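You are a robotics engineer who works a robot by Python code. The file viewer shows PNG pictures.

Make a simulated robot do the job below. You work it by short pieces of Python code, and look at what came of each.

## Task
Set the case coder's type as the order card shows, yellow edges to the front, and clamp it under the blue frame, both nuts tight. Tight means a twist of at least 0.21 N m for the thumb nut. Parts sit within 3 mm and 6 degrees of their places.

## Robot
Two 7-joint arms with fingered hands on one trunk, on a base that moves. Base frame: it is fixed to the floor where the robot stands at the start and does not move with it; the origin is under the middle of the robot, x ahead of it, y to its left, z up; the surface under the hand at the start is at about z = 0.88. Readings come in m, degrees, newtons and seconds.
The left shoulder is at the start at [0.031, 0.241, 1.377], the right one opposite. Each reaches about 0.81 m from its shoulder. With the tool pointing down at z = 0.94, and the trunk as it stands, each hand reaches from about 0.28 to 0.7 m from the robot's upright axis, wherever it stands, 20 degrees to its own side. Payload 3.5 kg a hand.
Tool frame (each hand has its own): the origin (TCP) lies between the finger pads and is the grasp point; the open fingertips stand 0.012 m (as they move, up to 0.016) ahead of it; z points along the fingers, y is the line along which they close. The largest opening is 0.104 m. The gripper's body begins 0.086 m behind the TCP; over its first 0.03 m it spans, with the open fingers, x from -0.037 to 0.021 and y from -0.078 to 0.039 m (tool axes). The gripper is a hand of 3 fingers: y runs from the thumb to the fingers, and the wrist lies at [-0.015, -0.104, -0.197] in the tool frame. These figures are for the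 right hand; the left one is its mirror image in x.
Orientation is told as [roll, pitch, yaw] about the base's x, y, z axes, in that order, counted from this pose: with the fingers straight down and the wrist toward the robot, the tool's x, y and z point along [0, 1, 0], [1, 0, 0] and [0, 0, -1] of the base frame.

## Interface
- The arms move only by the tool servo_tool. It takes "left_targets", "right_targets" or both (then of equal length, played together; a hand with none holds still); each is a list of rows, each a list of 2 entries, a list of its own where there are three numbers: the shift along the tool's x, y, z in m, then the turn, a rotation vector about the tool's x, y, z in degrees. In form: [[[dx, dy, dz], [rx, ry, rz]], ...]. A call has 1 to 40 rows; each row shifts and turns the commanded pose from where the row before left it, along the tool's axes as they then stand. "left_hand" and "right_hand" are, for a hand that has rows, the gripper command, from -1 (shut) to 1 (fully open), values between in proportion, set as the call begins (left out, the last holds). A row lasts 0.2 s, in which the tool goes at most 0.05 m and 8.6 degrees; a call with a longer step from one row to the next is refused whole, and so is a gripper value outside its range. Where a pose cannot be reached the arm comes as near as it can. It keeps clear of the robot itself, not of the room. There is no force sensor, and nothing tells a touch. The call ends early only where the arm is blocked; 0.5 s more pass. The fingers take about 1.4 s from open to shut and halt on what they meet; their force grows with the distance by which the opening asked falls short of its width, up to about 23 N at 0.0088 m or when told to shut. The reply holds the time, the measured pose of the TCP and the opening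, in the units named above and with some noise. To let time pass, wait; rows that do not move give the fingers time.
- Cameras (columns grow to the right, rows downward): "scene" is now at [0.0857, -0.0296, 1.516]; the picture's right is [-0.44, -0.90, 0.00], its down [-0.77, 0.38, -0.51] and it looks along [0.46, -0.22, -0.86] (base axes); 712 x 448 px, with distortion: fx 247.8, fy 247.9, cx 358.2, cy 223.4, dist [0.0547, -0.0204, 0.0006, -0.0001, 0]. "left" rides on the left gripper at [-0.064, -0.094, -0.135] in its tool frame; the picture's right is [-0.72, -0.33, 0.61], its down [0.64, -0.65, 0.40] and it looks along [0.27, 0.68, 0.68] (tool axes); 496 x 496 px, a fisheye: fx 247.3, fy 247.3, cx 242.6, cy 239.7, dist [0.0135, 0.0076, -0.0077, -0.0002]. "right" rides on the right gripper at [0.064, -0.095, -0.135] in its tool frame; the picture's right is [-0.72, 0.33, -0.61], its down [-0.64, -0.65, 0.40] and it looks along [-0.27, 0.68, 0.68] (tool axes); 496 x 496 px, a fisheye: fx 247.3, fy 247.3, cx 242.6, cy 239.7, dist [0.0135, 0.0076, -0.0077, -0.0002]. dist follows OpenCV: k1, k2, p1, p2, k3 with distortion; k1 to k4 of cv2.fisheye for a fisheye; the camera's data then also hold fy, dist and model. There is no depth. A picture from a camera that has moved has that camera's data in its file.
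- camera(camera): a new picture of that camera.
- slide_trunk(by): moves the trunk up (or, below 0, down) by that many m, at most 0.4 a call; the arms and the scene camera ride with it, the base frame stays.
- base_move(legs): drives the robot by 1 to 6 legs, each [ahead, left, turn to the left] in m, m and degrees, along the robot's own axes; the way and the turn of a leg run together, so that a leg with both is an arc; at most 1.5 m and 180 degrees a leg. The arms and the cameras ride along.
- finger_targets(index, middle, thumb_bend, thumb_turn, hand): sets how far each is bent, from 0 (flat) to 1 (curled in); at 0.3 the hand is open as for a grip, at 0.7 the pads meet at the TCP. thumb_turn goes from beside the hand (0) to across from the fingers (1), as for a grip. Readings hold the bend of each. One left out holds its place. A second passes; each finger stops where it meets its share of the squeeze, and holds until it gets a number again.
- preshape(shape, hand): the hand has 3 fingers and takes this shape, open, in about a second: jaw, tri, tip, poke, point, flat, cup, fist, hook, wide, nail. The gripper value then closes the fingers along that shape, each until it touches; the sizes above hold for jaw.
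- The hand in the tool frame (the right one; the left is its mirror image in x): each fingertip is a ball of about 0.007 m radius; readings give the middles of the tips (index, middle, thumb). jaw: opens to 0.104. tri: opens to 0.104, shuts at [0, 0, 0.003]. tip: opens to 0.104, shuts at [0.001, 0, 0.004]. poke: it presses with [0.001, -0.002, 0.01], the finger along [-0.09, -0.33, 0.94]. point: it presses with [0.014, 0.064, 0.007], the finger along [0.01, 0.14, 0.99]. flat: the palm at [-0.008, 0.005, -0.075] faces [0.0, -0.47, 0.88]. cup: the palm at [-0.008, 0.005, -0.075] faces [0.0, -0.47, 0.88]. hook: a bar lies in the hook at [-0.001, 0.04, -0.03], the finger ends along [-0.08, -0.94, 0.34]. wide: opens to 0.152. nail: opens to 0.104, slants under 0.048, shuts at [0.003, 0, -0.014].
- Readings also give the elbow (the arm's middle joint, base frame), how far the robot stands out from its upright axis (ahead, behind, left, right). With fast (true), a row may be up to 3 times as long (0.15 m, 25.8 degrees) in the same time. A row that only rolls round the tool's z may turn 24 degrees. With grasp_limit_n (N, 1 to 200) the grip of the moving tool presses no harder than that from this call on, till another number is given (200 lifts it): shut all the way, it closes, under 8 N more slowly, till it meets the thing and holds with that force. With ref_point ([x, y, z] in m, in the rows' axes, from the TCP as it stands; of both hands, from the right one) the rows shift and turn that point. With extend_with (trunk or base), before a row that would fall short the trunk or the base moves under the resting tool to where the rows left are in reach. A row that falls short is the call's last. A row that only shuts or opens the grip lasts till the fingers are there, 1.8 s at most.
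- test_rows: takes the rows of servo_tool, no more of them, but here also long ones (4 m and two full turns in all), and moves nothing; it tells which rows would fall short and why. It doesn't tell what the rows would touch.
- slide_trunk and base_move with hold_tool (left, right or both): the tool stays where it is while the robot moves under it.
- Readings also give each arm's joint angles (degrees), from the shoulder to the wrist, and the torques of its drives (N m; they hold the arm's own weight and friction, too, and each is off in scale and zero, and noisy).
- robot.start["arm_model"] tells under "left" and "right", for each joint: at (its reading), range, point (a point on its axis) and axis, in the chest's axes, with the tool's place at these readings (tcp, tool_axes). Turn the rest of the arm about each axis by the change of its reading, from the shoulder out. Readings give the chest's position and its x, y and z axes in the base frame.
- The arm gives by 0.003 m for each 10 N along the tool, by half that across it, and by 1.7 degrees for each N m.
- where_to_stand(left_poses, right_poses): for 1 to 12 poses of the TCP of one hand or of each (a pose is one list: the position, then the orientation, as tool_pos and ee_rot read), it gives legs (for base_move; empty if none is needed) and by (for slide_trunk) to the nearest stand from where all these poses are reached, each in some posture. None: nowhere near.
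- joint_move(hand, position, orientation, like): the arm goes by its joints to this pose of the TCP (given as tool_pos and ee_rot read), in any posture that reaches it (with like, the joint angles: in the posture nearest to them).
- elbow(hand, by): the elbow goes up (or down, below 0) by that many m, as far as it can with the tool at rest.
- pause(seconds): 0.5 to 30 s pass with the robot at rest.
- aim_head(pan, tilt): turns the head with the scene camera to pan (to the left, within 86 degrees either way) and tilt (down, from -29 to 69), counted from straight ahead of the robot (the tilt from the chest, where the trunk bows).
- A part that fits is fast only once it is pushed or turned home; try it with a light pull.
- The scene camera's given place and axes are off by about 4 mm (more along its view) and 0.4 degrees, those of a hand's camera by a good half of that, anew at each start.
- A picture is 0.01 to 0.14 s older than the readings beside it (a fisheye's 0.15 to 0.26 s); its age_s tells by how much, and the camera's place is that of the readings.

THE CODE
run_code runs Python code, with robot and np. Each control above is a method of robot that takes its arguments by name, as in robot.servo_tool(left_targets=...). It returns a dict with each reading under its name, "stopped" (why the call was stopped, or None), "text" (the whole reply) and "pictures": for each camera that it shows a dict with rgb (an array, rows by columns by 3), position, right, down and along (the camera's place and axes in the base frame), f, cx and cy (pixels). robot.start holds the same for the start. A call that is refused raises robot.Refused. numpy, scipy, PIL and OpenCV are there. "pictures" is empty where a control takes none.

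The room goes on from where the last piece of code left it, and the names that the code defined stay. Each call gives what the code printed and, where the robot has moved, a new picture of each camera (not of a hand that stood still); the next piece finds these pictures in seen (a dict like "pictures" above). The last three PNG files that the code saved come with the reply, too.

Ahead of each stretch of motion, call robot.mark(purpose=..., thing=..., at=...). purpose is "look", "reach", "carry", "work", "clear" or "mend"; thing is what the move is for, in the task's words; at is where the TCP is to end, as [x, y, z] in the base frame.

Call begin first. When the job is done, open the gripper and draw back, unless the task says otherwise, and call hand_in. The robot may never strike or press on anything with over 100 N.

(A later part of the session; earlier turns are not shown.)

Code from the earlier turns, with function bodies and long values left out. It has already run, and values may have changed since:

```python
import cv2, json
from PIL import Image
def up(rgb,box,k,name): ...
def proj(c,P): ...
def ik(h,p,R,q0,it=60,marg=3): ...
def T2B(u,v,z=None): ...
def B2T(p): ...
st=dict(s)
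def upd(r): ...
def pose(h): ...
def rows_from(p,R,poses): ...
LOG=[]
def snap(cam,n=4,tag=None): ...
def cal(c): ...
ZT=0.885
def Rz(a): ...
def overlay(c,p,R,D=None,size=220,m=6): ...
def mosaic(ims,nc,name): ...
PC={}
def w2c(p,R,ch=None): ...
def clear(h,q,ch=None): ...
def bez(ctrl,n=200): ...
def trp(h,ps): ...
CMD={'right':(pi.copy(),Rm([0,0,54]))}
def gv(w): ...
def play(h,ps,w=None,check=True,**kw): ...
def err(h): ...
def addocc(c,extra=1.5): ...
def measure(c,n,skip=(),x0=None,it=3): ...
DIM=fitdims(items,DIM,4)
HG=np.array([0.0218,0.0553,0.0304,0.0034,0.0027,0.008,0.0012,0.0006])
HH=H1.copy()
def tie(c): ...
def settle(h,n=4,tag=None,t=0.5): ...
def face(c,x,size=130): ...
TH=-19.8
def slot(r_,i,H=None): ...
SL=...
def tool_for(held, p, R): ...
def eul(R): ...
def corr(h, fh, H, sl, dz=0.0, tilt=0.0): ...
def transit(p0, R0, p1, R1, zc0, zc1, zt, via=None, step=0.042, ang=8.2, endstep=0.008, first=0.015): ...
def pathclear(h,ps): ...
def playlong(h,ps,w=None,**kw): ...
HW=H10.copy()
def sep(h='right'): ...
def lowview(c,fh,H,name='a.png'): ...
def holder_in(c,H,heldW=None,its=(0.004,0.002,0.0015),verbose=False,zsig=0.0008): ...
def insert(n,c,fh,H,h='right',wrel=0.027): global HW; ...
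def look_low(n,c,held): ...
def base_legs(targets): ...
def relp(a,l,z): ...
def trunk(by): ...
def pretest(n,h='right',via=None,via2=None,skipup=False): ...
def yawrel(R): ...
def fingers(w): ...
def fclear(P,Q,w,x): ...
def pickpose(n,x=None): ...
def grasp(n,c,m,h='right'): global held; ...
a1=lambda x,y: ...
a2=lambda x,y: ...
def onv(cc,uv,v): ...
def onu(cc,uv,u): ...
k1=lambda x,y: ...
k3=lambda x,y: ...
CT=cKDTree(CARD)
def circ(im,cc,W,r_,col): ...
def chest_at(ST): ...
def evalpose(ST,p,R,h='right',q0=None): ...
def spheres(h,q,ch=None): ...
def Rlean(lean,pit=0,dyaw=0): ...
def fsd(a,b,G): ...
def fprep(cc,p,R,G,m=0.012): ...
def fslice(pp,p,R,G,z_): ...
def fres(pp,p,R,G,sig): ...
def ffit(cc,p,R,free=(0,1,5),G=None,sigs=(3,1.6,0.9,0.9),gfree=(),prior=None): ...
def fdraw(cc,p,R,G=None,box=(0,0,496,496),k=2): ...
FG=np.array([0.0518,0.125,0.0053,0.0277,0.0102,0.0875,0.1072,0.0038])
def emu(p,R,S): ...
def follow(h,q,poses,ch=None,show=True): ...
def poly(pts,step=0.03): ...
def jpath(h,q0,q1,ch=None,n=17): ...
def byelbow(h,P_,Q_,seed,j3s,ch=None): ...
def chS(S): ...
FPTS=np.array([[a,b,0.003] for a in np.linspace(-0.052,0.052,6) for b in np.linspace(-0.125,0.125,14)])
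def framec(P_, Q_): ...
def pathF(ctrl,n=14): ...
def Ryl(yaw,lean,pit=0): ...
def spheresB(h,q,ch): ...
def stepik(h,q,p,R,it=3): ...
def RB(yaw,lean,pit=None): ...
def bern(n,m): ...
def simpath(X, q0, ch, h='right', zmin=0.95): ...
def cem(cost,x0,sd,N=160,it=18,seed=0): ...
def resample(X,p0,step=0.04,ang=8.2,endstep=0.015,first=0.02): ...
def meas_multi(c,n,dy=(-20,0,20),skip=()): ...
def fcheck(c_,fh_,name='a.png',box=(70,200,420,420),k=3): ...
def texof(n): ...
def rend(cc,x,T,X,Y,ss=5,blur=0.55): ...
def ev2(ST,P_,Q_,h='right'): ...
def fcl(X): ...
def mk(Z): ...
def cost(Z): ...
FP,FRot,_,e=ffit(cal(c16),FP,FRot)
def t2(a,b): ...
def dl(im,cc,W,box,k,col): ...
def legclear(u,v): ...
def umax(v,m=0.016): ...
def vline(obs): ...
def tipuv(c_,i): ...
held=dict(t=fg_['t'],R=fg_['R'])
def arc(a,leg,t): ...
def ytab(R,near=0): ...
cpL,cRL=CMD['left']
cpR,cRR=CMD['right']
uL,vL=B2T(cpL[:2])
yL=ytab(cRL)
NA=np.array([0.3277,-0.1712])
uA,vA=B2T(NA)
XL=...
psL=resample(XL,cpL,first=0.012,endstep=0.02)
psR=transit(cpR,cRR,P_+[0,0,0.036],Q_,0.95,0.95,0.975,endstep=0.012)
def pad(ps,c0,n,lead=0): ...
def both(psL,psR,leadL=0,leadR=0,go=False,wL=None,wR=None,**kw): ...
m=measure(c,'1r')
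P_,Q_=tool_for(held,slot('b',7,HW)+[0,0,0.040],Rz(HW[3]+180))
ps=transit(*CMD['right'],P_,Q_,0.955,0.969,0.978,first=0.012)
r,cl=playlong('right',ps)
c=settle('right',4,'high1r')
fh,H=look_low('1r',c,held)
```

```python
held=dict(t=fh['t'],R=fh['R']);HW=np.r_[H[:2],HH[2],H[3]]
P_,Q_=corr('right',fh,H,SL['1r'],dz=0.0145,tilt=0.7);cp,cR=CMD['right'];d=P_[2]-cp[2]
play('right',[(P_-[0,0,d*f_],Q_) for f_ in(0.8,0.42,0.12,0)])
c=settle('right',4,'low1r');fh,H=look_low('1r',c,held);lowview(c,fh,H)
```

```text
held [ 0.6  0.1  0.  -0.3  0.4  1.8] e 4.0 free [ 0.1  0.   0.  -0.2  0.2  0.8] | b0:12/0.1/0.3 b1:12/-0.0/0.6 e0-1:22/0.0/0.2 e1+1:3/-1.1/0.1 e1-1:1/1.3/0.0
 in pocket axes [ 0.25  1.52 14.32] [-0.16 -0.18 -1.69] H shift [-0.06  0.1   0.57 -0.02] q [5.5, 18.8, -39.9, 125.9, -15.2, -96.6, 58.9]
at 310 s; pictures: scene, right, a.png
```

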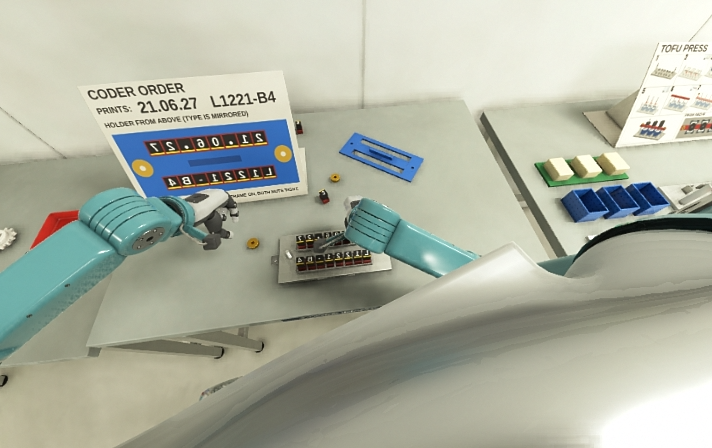

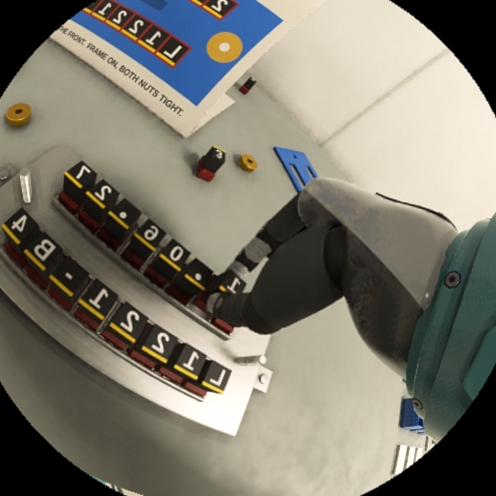

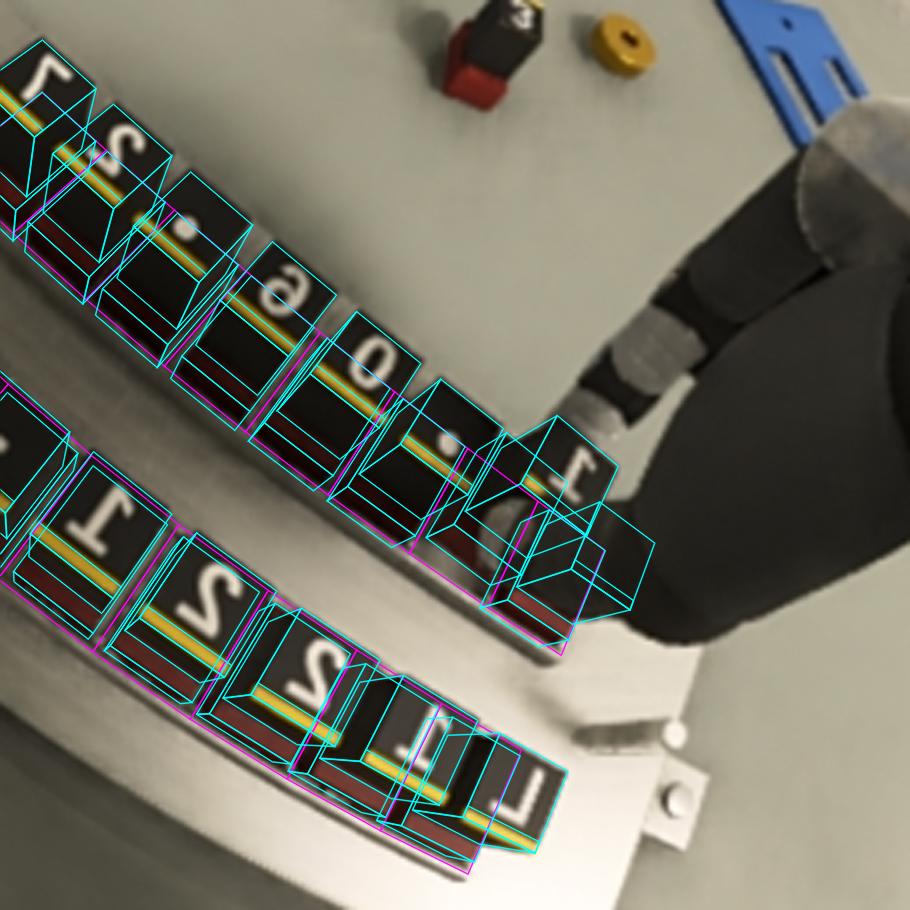

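```python
W=fh['W'];fh['W']=(W[0]-np.r_[T2B(0,0.0003),0],Rz(0.7)@W[1])
cq=insert('1r',c,fh,H)
```

```text
inserted: shift in hand px [0.25 0.  ] 0.97 err [-1.   1.   0.9]
at 313 s; pictures: scene, right
```

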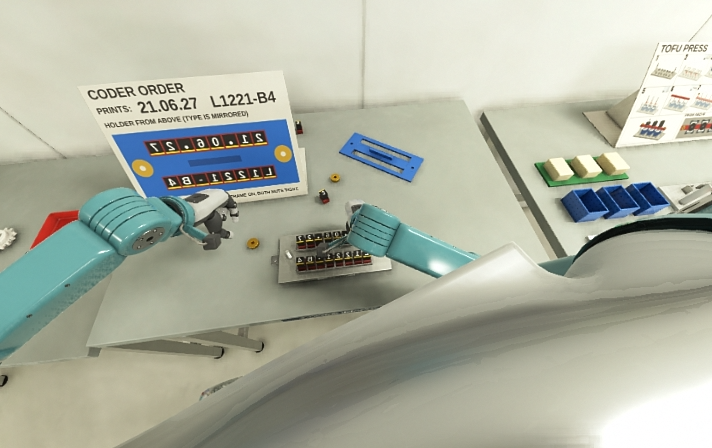

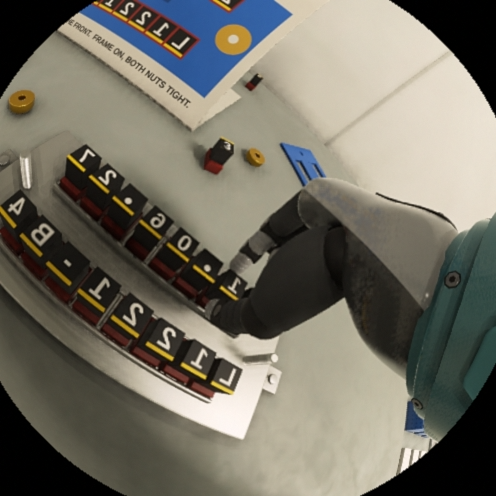

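```python
yF=np.degrees(np.arctan2(FRot[1,1],FRot[0,1]))-TH;QG=Ryl(yF,0);PG=np.r_[FP[:2],ZT+0.0135+0.0035];print(yF)
cp,cR=CMD['right'];p1=np.r_[cp[:2],0.953]
ps=transit(p1,cR,PG+[0,0,0.028],QG,0.955,0.95,0.972,endstep=0.012,first=0.03)
P2=np.r_[HW[:2],0.96];ps2=transit(PG,QG,P2,Ryl(90,0),0.95,0.96,0.965,step=0.1,ang=14,endstep=1,first=1)
print(trp('right',[(p1,cR)]+ps+[(PG,QG)]+ps2+[(P2-[0,0,0.036],Ryl(90,0))]),pathclear('right',[(p1,cR)]+ps+[(PG,QG)]+ps2))
robot.mark(purpose='reach',thing='blue frame',at=PG.tolist())
play('right',[(cp+[0,0,0.012],cR),(p1,cR)])
playlong('right',ps,w=0.098)
c=settle('right',5,'frameG');print(err('right'),c['q'],c['tips'])
cc=cal(c);p3,R3,_,e=ffit(cc,FP,FRot);print(B2T(p3[:2]).round(4),eul(Rz(TH).T@R3),e);p4,R4,_,e=ffit(cc,p3,R3,free=(0,1,2,5),sigs=(1.2,0.9));print(B2T(p4[:2]).round(4),p4[2],eul(Rz(TH).T@R4),e)
im=fdraw(cc,p3,R3,box=(60,100,420,480),k=3);ed=cv2.Canny(cv2.resize(c['occ'][100:480,60:420].astype(np.uint8)*255,None,fx=3,fy=3,interpolation=cv2.INTER_NEAREST),50,100);im[ed>0]=[255,0,255];Image.fromarray(im).save('a.png')
```

```text
53.46221645193026
every row is in reach (0.128, 'fing', 'cam-trunk', 0.075)
(array([ 0.3,  0.1, -0.1]), array([0.03, 0.14, 0.14])) [45.4, 32.8, -26.8, 52.4, 66.2, -59.0, -43.8] [[ 0.0003  0.0559  0.0032]
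 [-0.0088 -0.0045 -0.0468]
 [-0.0004 -0.0568  0.0019]]
[ 0.631  -0.4238] [  0.     0.   -36.27] 6.387891892021296
[ 0.631  -0.4239] 0.8848438201282899 [  0.     0.   -36.25] 6.308770493212347
at 317 s; pictures: scene, right, a.png
```

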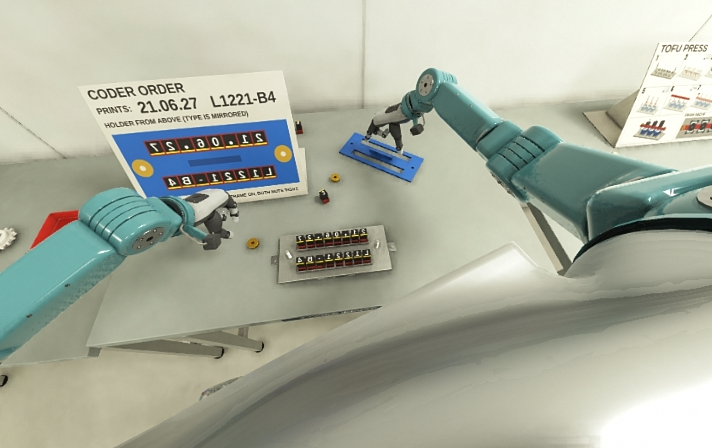

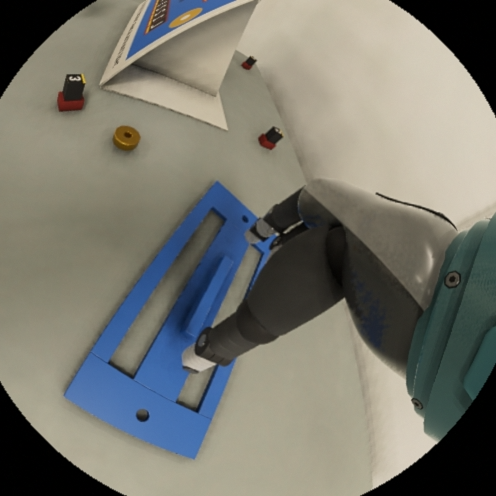

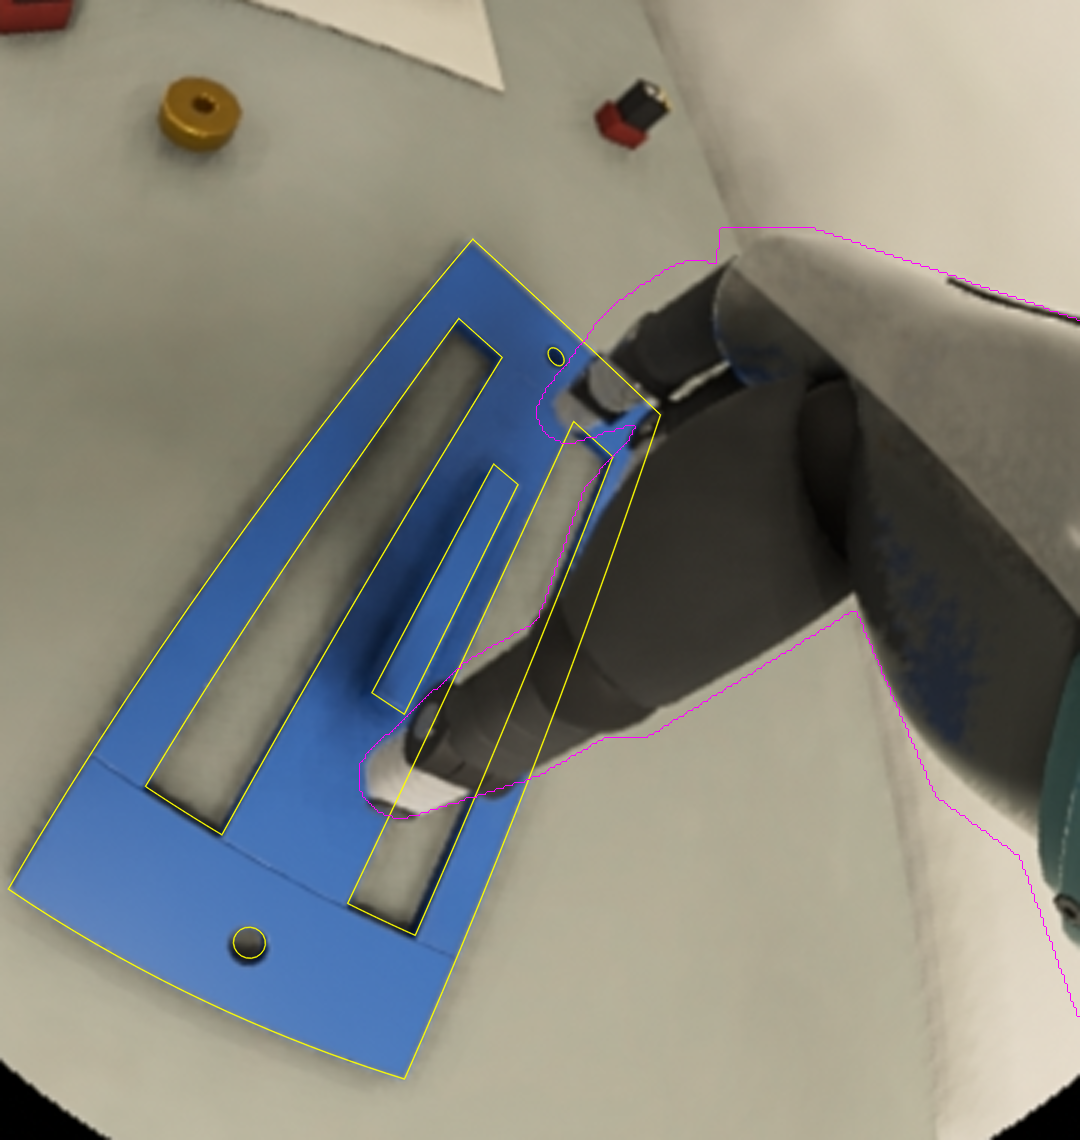

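```python
FP,FRot=np.r_[0.5*(p3+p4)[:2],0.8851],R3;yF=np.degrees(np.arctan2(FRot[1,1],FRot[0,1]))-TH
cp,cR=CMD['right'];Qg=Rz(yF-ytab(c['tR']))@cR;tgt=np.r_[FP[:2],FP[2]+0.0052+0.0078+0.003];Pg=cp+(tgt-c['tp']);d=Pg[2]-cp[2];print((Pg-cp)*1e3)
play('right',[(Pg-[0,0,d*f_],Qg) for f_ in(0.6,0.2,0)])
c=settle('right',5,'frameG2');cc=cal(c);p5,R5,_,e=ffit(cc,FP,FRot,free=(0,1,2,5));print(err('right'),B2T(p5[:2]).round(4),p5[2],eul(Rz(TH).T@R5),e)
tipsW=c['tips']@c['tR'].T+c['tp'];print('tips in frame axes',((tipsW-p5)@R5*1e3).round(1))
im=fdraw(cc,p5,R5,box=(150,190,310,400),k=6);Image.fromarray(im).save('a.png')
cs=snap('scene',8);up(cs['rgb'],(270,215,400,290),10,'b.png')
```

```text
[  4.51993912   1.69477188 -29.2       ]
(array([-0.9, -1.1, -0.7]), array([0.08, 0.06, 0.01])) [ 0.6304 -0.4252] 0.8841777467463406 [  0.     0.   -36.23] 7.087726352438655
tips in frame axes [[ -0.2  55.8  13.1]
 [  8.8  -4.7  63.1]
 [  0.2 -56.9  14.4]]
at 318 s; pictures: scene, right, a.png, b.png
```

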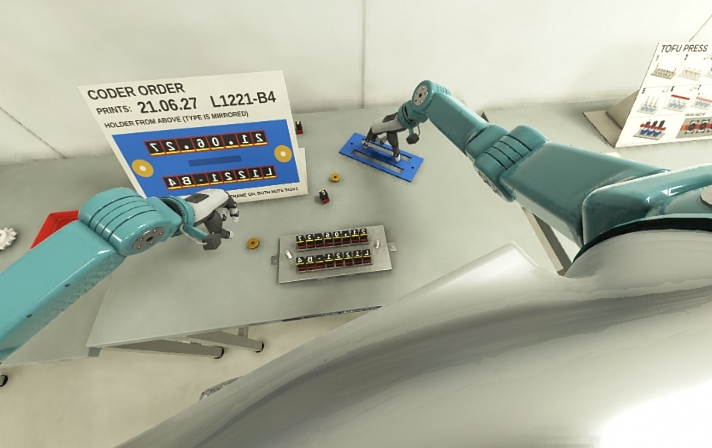

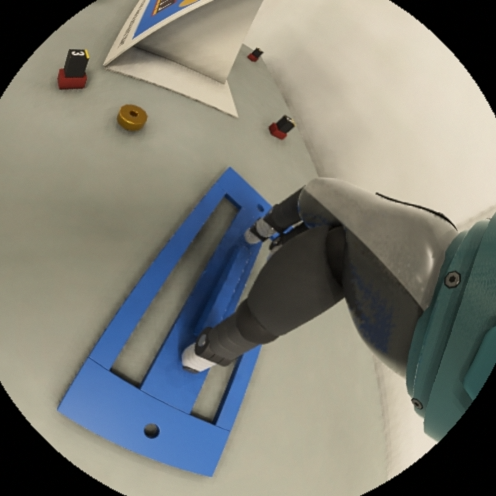

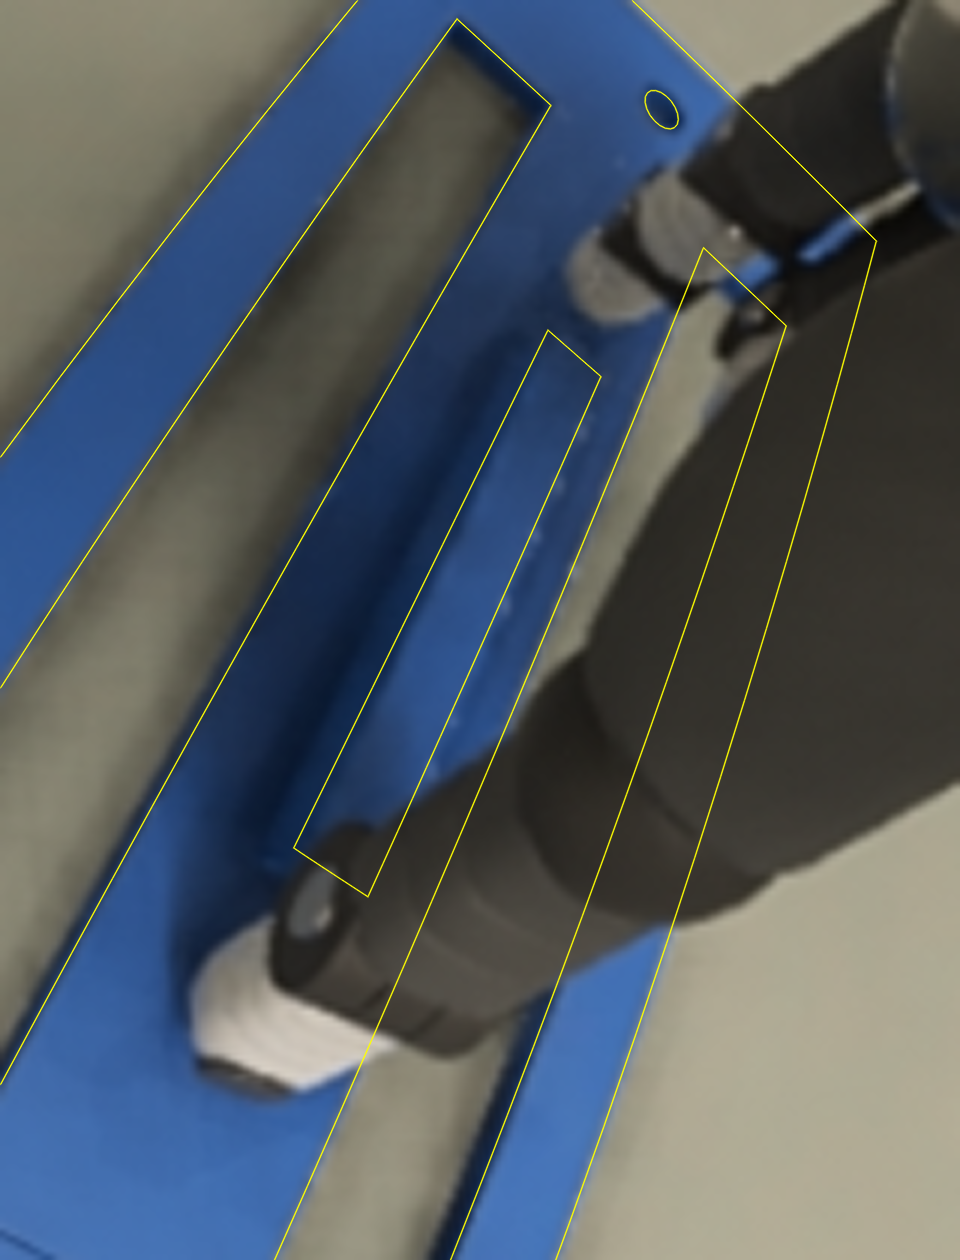

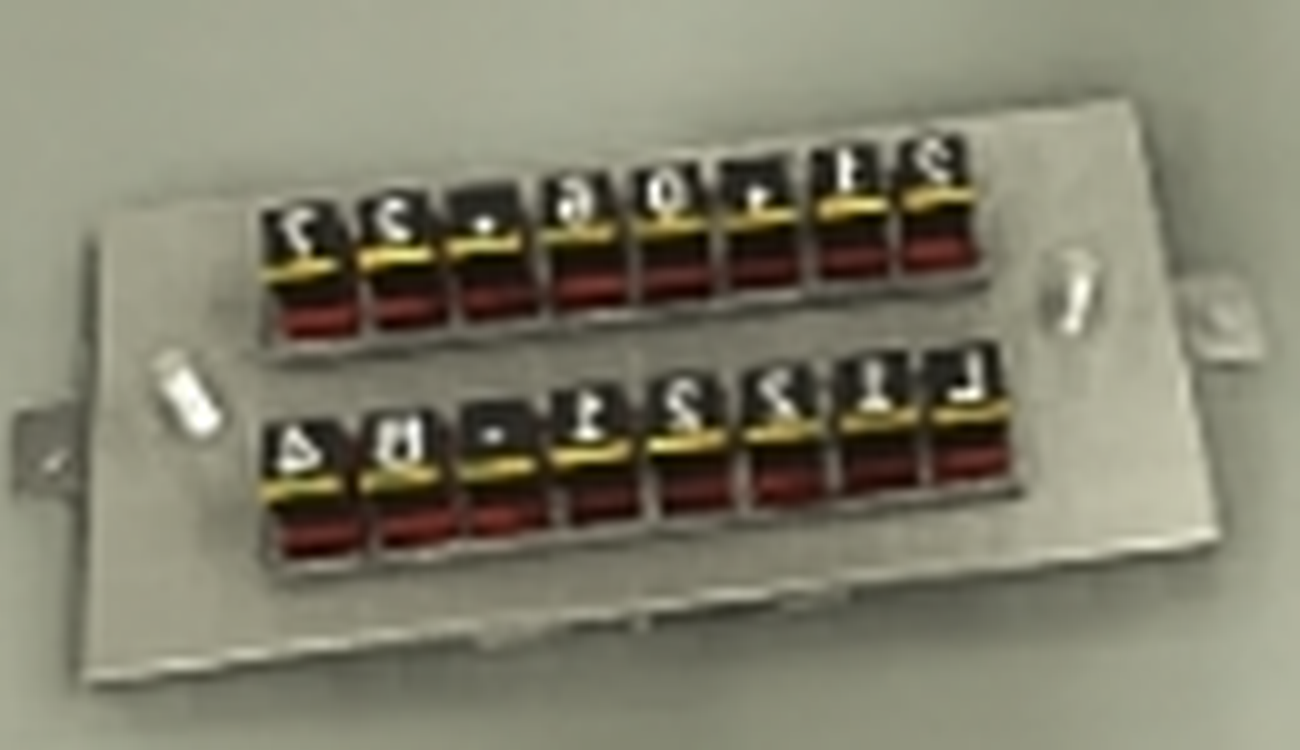

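```python
cp,cR=CMD['right'];P_=cp+[0,0,-0.0006]
rows=rows_from(cp,cR,[(P_,cR)])+[[[0,0,0],[0,0,0]]]*3
upd(robot.servo_tool(right_targets=rows,right_hand=gv(0.069),grasp_limit_n=14));CMD['right']=(P_,cR)
c=settle('right',4,'frameG3');cc=cal(c);print(st['right_width'],sep(),c['tips'])
p6,R6,_,e=ffit(cc,p5,R5,free=(0,1,2,3,4,5));print(B2T(p6[:2]).round(4),p6[2],eul(Rz(TH).T@R6),e)
tipsW=c['tips']@c['tR'].T+c['tp'];print('tips in frame axes',((tipsW-p6)@R6*1e3).round(1))
fheld=dict(t=c['tR'].T@(p6-c['tp']),R=c['tR'].T@R6)
assert 0.085<sep()<0.097
robot.mark(purpose='carry',thing='blue frame',at=np.r_[HW[:2],0.925].tolist())
cp,cR=CMD['right'];play('right',[(cp+[0,0,z_],cR) for z_ in(0.003,0.009,0.018)])
c=settle('right',4,'frameG4');fh2=fcheck(c,fheld,box=(40,140,340,490),k=3);print(c['tips'])
```

```text
0.0805 0.08870462220200254 [[ 0.0001  0.0425  0.0046]
 [-0.0089 -0.0023 -0.0579]
 [ 0.0002 -0.0462  0.0037]]
[ 0.6311 -0.425 ] 0.8859117630617374 [  0.22  -0.69 -36.33] 6.903409671345893
tips in frame axes [[  0.2  43.3  11. ]
 [  9.8  -1.4  73.5]
 [ -0.3 -45.4  12.1]]
frame [ 0.6298 -0.4255] 0.8994 [  0.13  -0.12 -36.75] in hand moved [ 0.  -0.2 -0.9] [ 0.1   0.47 -0.52] e 7.2 sep 0.0885
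[[ 0.0001  0.0425  0.0046]
 [-0.0089 -0.0023 -0.0579]
 [ 0.0013 -0.046   0.0037]]
at 322 s; pictures: scene, right, a.png
```

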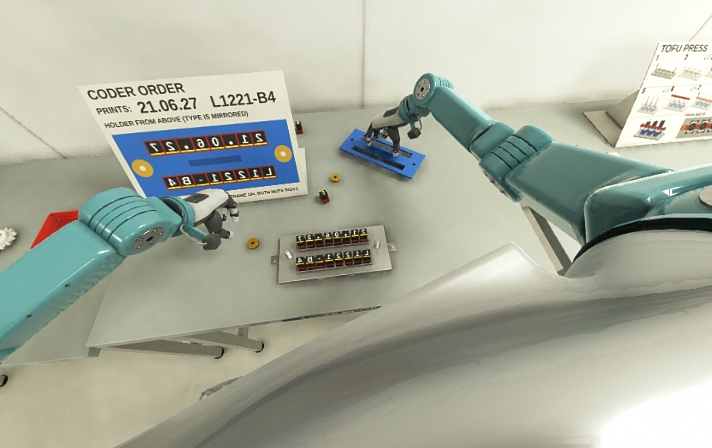

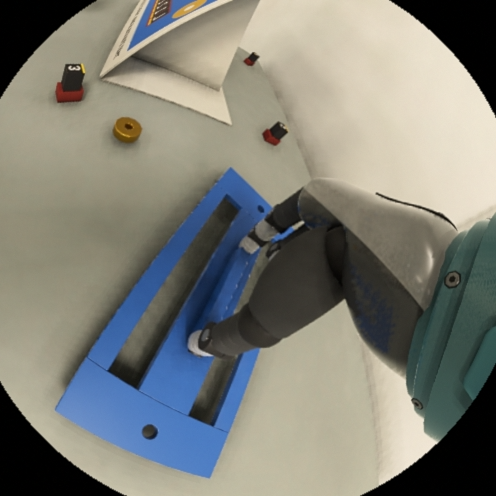

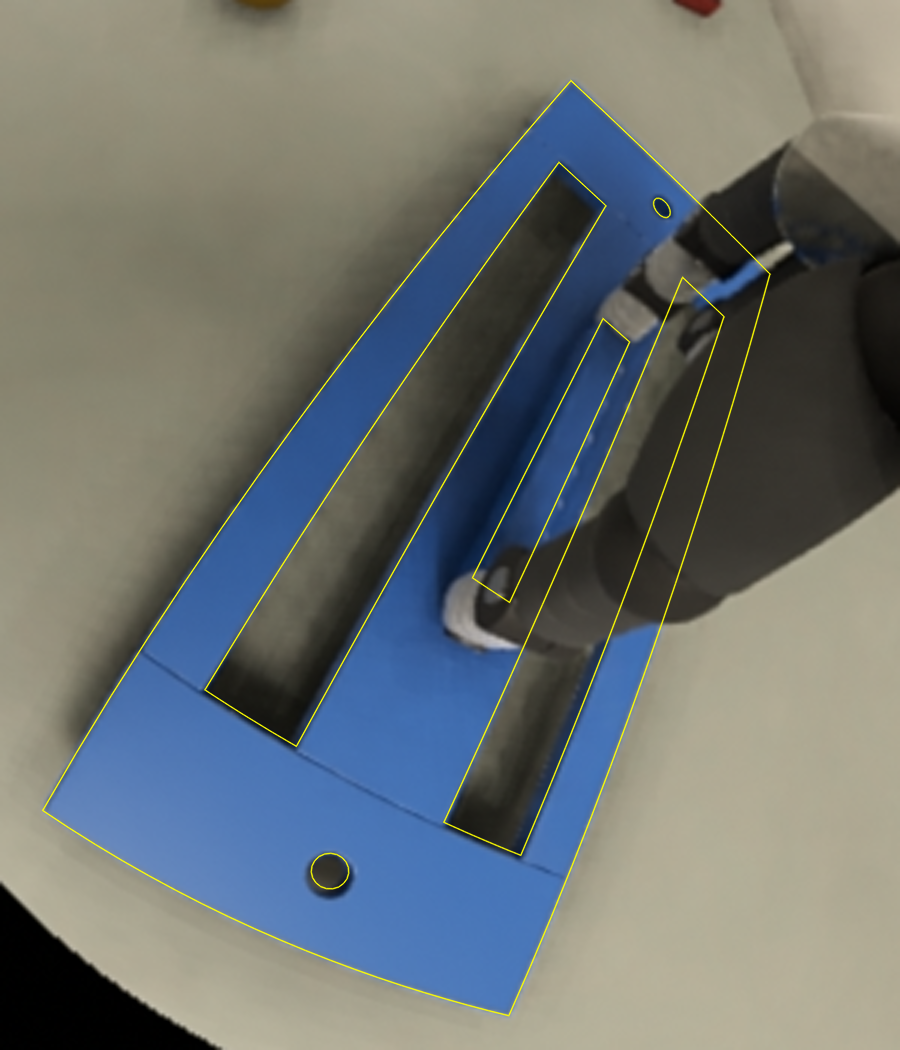

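```python
def tsnap(h,n=6,tag=None):
    c_=snap(h,n,tag);c_['tp'],c_['tR']=pose(h);c_['tips']=np.array(st[h+'_fingertips']);return addocc(tie(c_))
cLr=tsnap('left',10,'Lref');HL,inf=holder_in(cLr,HW);print(((HL-HW)*[1e3,1e3,1e3,1]).round(2),inf)
def rect(cc,H,z,ra=(-0.06,0.06),rb=(-0.135,0.135),res=0.0002,draw=True):
    A,B=np.meshgrid(np.arange(ra[1],ra[0],-res),np.arange(rb[1],rb[0],-res),indexing='ij');W=np.stack([A,B,0*A],-1)@Rz(H[3]).T+np.r_[H[:2],z];uv=proj(cc,W).astype(np.float32)
    im=cv2.remap(cc['rgb'],uv[...,0],uv[...,1],cv2.INTER_CUBIC);f=lambda a,b:(int(round((rb[1]-b)/res*8)),int(round((ra[1]-a)/res*8)))
    if draw:
        for sg in(1,-1):
            cv2.rectangle(im,f(sg*FG[3]+FG[4],FG[5]),f(sg*FG[3]-FG[4],-FG[5]),(0,255,255),1,cv2.LINE_AA,3);cv2.circle(im,f(0,sg*0.1075),int(0.0043/res*8),(0,255,255),1,cv2.LINE_AA,3)
    return im
ch1=[c_ for c_ in LOG if c_.get('tag')=='high1r'][-1];H1,inf=holder_in(ch1,HW)
ch2=[c_ for c_ in LOG if c_.get('tag')=='lowf2'][-1];H2,inf=holder_in(ch2,HW)
Image.fromarray(np.vstack([rect(cal(ch1),H1,H1[2]+DIM[5],ra=(-0.045,0.045)),rect(cal(ch2),H2,H2[2]+DIM[5],ra=(-0.045,0.045)),rect(cal(cLr),HL,HL[2]+DIM[5],ra=(-0.045,0.045))])).save('a.png')
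```

```text
[ 0.72  0.08 -0.55  0.24] b0:6/0.1/0.1 b1:6/0.2/0.5 e0+1:26/-0.6/0.3 e0-1:5/0.1/0.1 e1+1:8/-0.5/0.6
at 322 s; pictures: a.png
```

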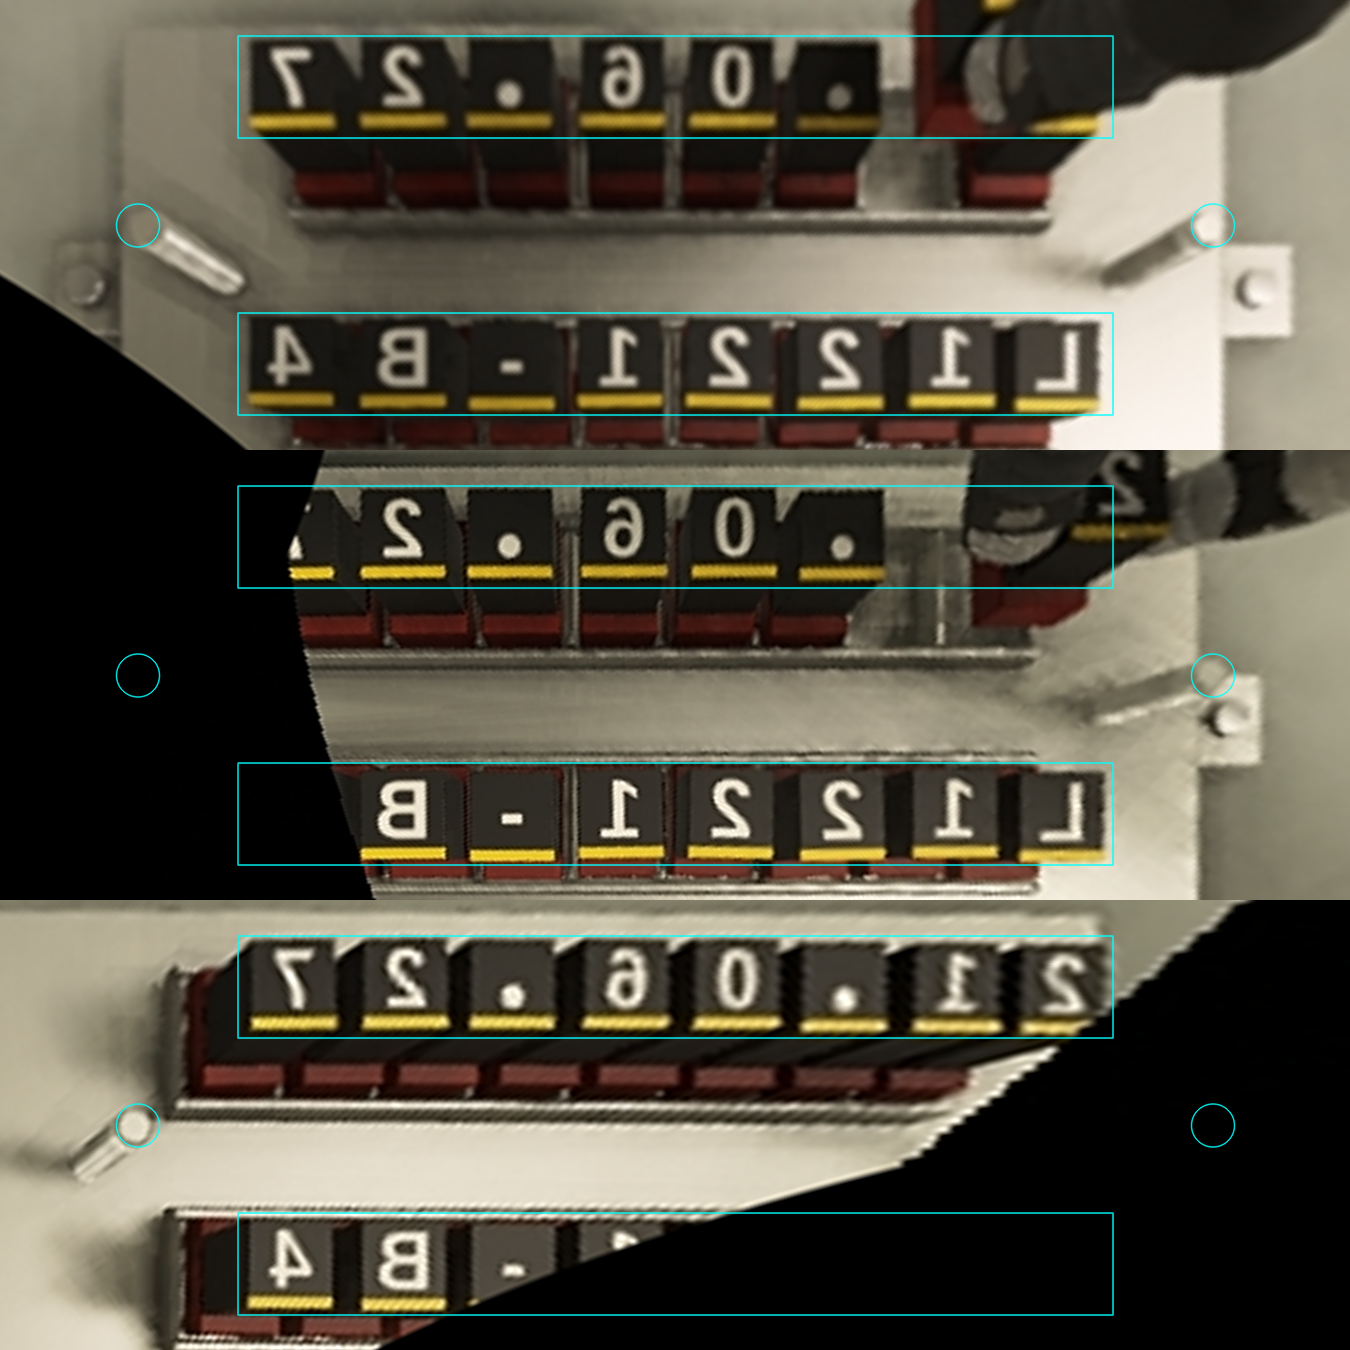

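```python
HW=np.r_[0.5*(HW[:2]+H1[:2]),HH[2],0.5*(HW[3]+H1[3])];ZTOP=HH[2]+DIM[5]
# frame axes: b along the tool's y
Rt=Rz(HW[3]);print(eul(Rt.T@Rz(36.3)@fh2['W'][1]))
P_,Q_=tool_for(fh2,np.r_[HW[:2],ZTOP+0.0075],Rt);print(B2T(P_[:2]),P_[2],ytab(Q_),eul(Ryl(ytab(Q_),0).T@Q_))
cp,cR=CMD['right'];ps=transit(cp,cR,P_,Q_,0.94,P_[2]+0.002,0.966,via=T2B(0.40,-0.40),step=0.034,ang=5,endstep=0.006,first=0.012)
FPL=FPTS@fh2['R'].T+fh2['t'];SLf=spheres('left',np.array(st['left_joint angles']))
for P,Q in ps:
    W=P+FPL@Q.T;print(B2T(P[:2]).round(3),W[:,2].min().round(3),'card',CT.query(W)[0].min().round(3),'3:',np.linalg.norm(W[:,:2]-PC['3'][:2],axis=1).min().round(3),'left',round(min(np.linalg.norm(W-x[0],axis=1).min()-x[1] for x in SLf),3))
print(trp('right',ps+[(P_-[0,0,0.03],Q_)]),pathclear('right',ps))
```

```text
[ 0.13 -0.12 -0.42]
[ 0.31440167 -0.25108791] 0.9548660929314495 90.22225049390607 [0.23 0.32 0.  ]
[ 0.631 -0.424] 0.92 card 0.159 3: 0.179 left 0.358
[ 0.619 -0.423] 0.945 card 0.14 3: 0.168 left 0.342
[ 0.587 -0.418] 0.952 card 0.114 3: 0.135 left 0.311
[ 0.554 -0.412] 0.952 card 0.094 3: 0.098 left 0.281
[ 0.521 -0.403] 0.952 card 0.083 3: 0.059 left 0.253
[ 0.489 -0.393] 0.952 card 0.085 3: 0.024 left 0.227
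[ 0.458 -0.38 ] 0.952 card 0.086 3: 0.02 left 0.202
[ 0.428 -0.364] 0.952 card 0.079 3: 0.015 left 0.18
[ 0.399 -0.345] 0.952 card 0.076 3: 0.004 left 0.163
[ 0.373 -0.324] 0.952 card 0.089 3: 0.041 left 0.15
[ 0.349 -0.3  ] 0.952 card 0.113 3: 0.074 left 0.13
[ 0.33  -0.275] 0.952 card 0.134 3: 0.099 left 0.106
[ 0.32 -0.26] 0.951 card 0.146 3: 0.111 left 0.092
[ 0.315 -0.252] 0.946 card 0.15 3: 0.116 left 0.088
[ 0.314 -0.251] 0.941 card 0.149 3: 0.117 left 0.089
every row is in reach (0.166, 'fing', 'cam-trunk', 0.088)
at 322 s; pictures: scene
```

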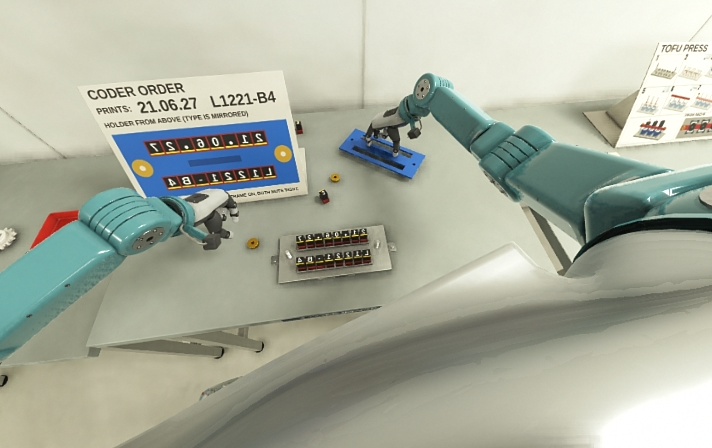

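```python
playlong('right',ps)
cFr=settle('right',8,'frameH');cFl=tsnap('left',8,'frameHL');print(err('right'),cFr['q'],cFr['tips'])
def frameocc(c_):
    # leave out pixels of the stems' faces and of anything that is not plain grey or blue
    return c_
fh3=fcheck(cFr,fh2,box=(40,140,340,490),k=3)
up(cFl['rgb'],(330,60,496,340),4,'b.png')
```

```text
(array([-1.3,  1. ,  1.4]), array([ 0.19,  0.44, -0.12])) [23.3, 33.5, -43.1, 118.2, 52.3, -71.7, -18.6] [[ 0.0001  0.0425  0.0046]
 [-0.0089 -0.0023 -0.0579]
 [-0.0001 -0.0463  0.0043]]
frame [ 0.3135 -0.2518] 0.9392 [-0.1  -0.48  0.51] in hand moved [ 0.8 -0.2 -0.5] [-0.14 -0.96  0.66] e 9.1 sep 0.0888
at 326 s; pictures: scene, right, a.png, b.png
```

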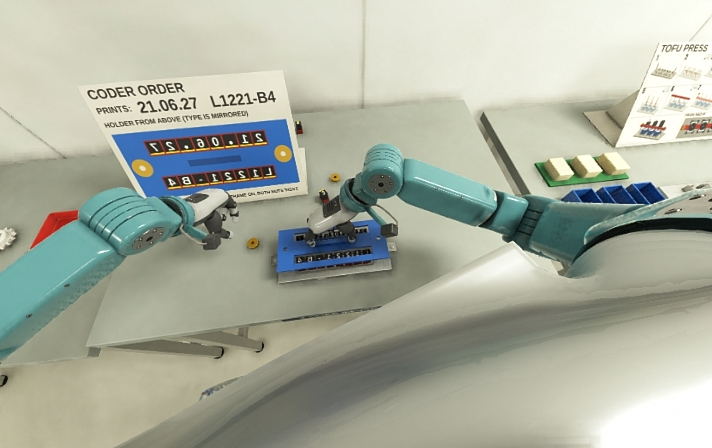

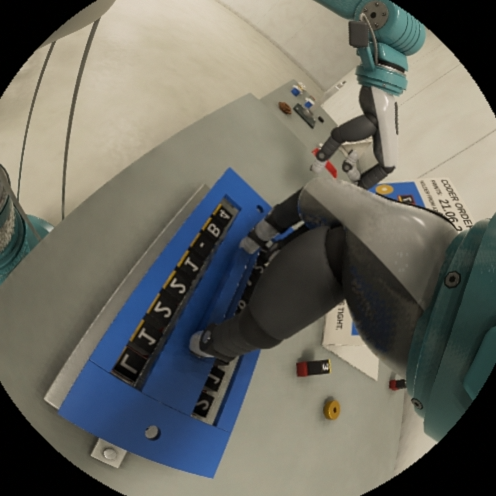

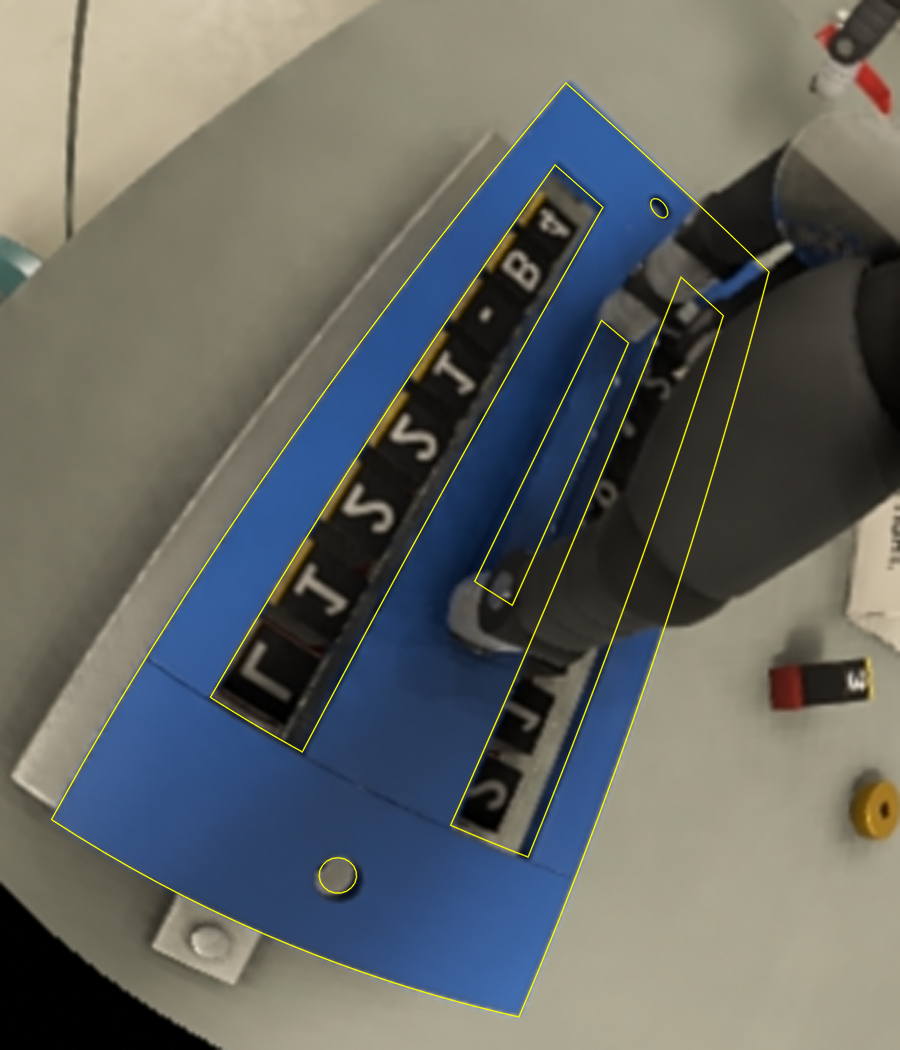

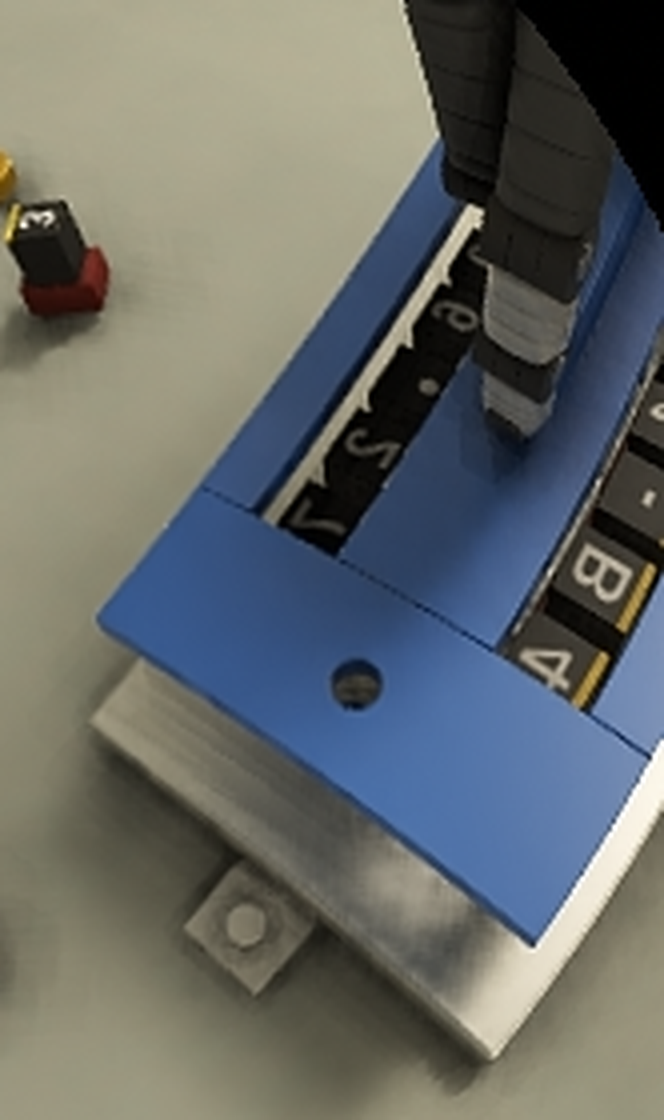

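```python
RES=0.0002;RA=(-0.06,0.06);RBb=(-0.135,0.135)
REF=rect(cal(ch1),H1,H1[2]+DIM[5],draw=False)[...,2].astype(np.float32)
REFL=rect(cal(cLr),HL,HL[2]+DIM[5],draw=False)[...,2].astype(np.float32)
def glyphreg(cc,H,ref,keys,half=(0.0048,0.006),srch=0.004):
    I=rect(cc,H,H[2]+DIM[5],draw=False)[...,2].astype(np.float32);out=[]
    for r_,i in keys:
        a=(0.5 if r_=='b' else -0.5)*HG[1]+0.0015;b=(4.5-i)*HG[0];y,x=int(round((RA[1]-a)/RES)),int(round((RBb[1]-b)/RES));hy,hx,s_=int(half[1]/RES),int(half[0]/RES),int(srch/RES)
        M_=cv2.matchTemplate(I[y-hy-s_:y+hy+s_,x-hx-s_:x+hx+s_],ref[y-hy:y+hy,x-hx:x+hx],cv2.TM_CCOEFF_NORMED);_,mx,_,lc=cv2.minMaxLoc(M_);out.append([a,b,-(lc[1]-s_)*RES,-(lc[0]-s_)*RES,mx])
    return np.array(out)
def holder_by_glyphs(cc,H,ref,keys,zs=0.001):
    H=np.array(H,float);z0=H[2]
    for it in range(3):
        o=glyphreg(cc,H,ref,keys);o=o[o[:,4]>0.85];cp_=Rz(H[3]).T@(cc['position']-H[:3]-[0,0,DIM[5]])
        J=np.vstack([np.c_[np.ones(len(o)),np.zeros(len(o)),-o[:,1],(o[:,0]-cp_[0])/cp_[2]],np.c_[np.zeros(len(o)),np.ones(len(o)),o[:,0],(o[:,1]-cp_[1])/cp_[2]]]);y=np.r_[o[:,2],o[:,3]]
        Pr=np.diag([0,0,0,(0.0002/zs)**2]);x=np.linalg.solve(J.T@J+Pr,J.T@y+Pr@[0,0,0,z0-H[2]]);H[:2]+=Rz(H[3])[:2,:2]@x[:2];H[3]+=np.degrees(x[2]);H[2]+=x[3]
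    return H,len(o),round(float((y-J@x).std()*1e3),2)
Hr,n_,sd=holder_by_glyphs(cal(cFr),HW,REF,[('f',i) for i in range(1,9)]);print('right',((Hr-HW)*[1e3,1e3,1e3,1]).round(2),n_,sd)
pf,Rf=fh3['W'];print('frame in holder (right cam)',(Rz(Hr[3]).T@(pf-Hr[:3]-[0,0,DIM[5]])*1e3).round(2),eul(Rz(Hr[3]).T@Rf))
Hl,n_,sd=holder_by_glyphs(cal(cFl),HL,REFL,[('f',2),('b',2),('b',3)],zs=0.0001);print('left',((Hl-HL)*[1e3,1e3,1e3,1]).round(2),n_,sd)
def rectF(cc,H,z):
    im=rect(cc,H,z);f=lambda a,b:(int(round((RBb[1]-b)/RES*8)),int(round((RA[1]-a)/RES*8)));cv2.rectangle(im,f(FG[0],FG[1]),f(-FG[0],-FG[1]),(255,255,0),1,cv2.LINE_AA,3);return im
dzF=pf[2]+FG[2]-Hr[2];Image.fromarray(np.vstack([rectF(cal(cFr),Hr,Hr[2]+dzF),rectF(cal(cFl),Hl,Hl[2]+dzF)])).save('a.png');print(dzF)
```

```text
right [-0.61  1.38  1.89  0.27] 8 0.11
frame in holder (right cam) [ 0.13 -0.73  6.55] [-0.1  -0.48  0.26]
left [0. 0. 0. 0.] 3 0.0
0.046544807307541625
at 326 s; pictures: a.png
```

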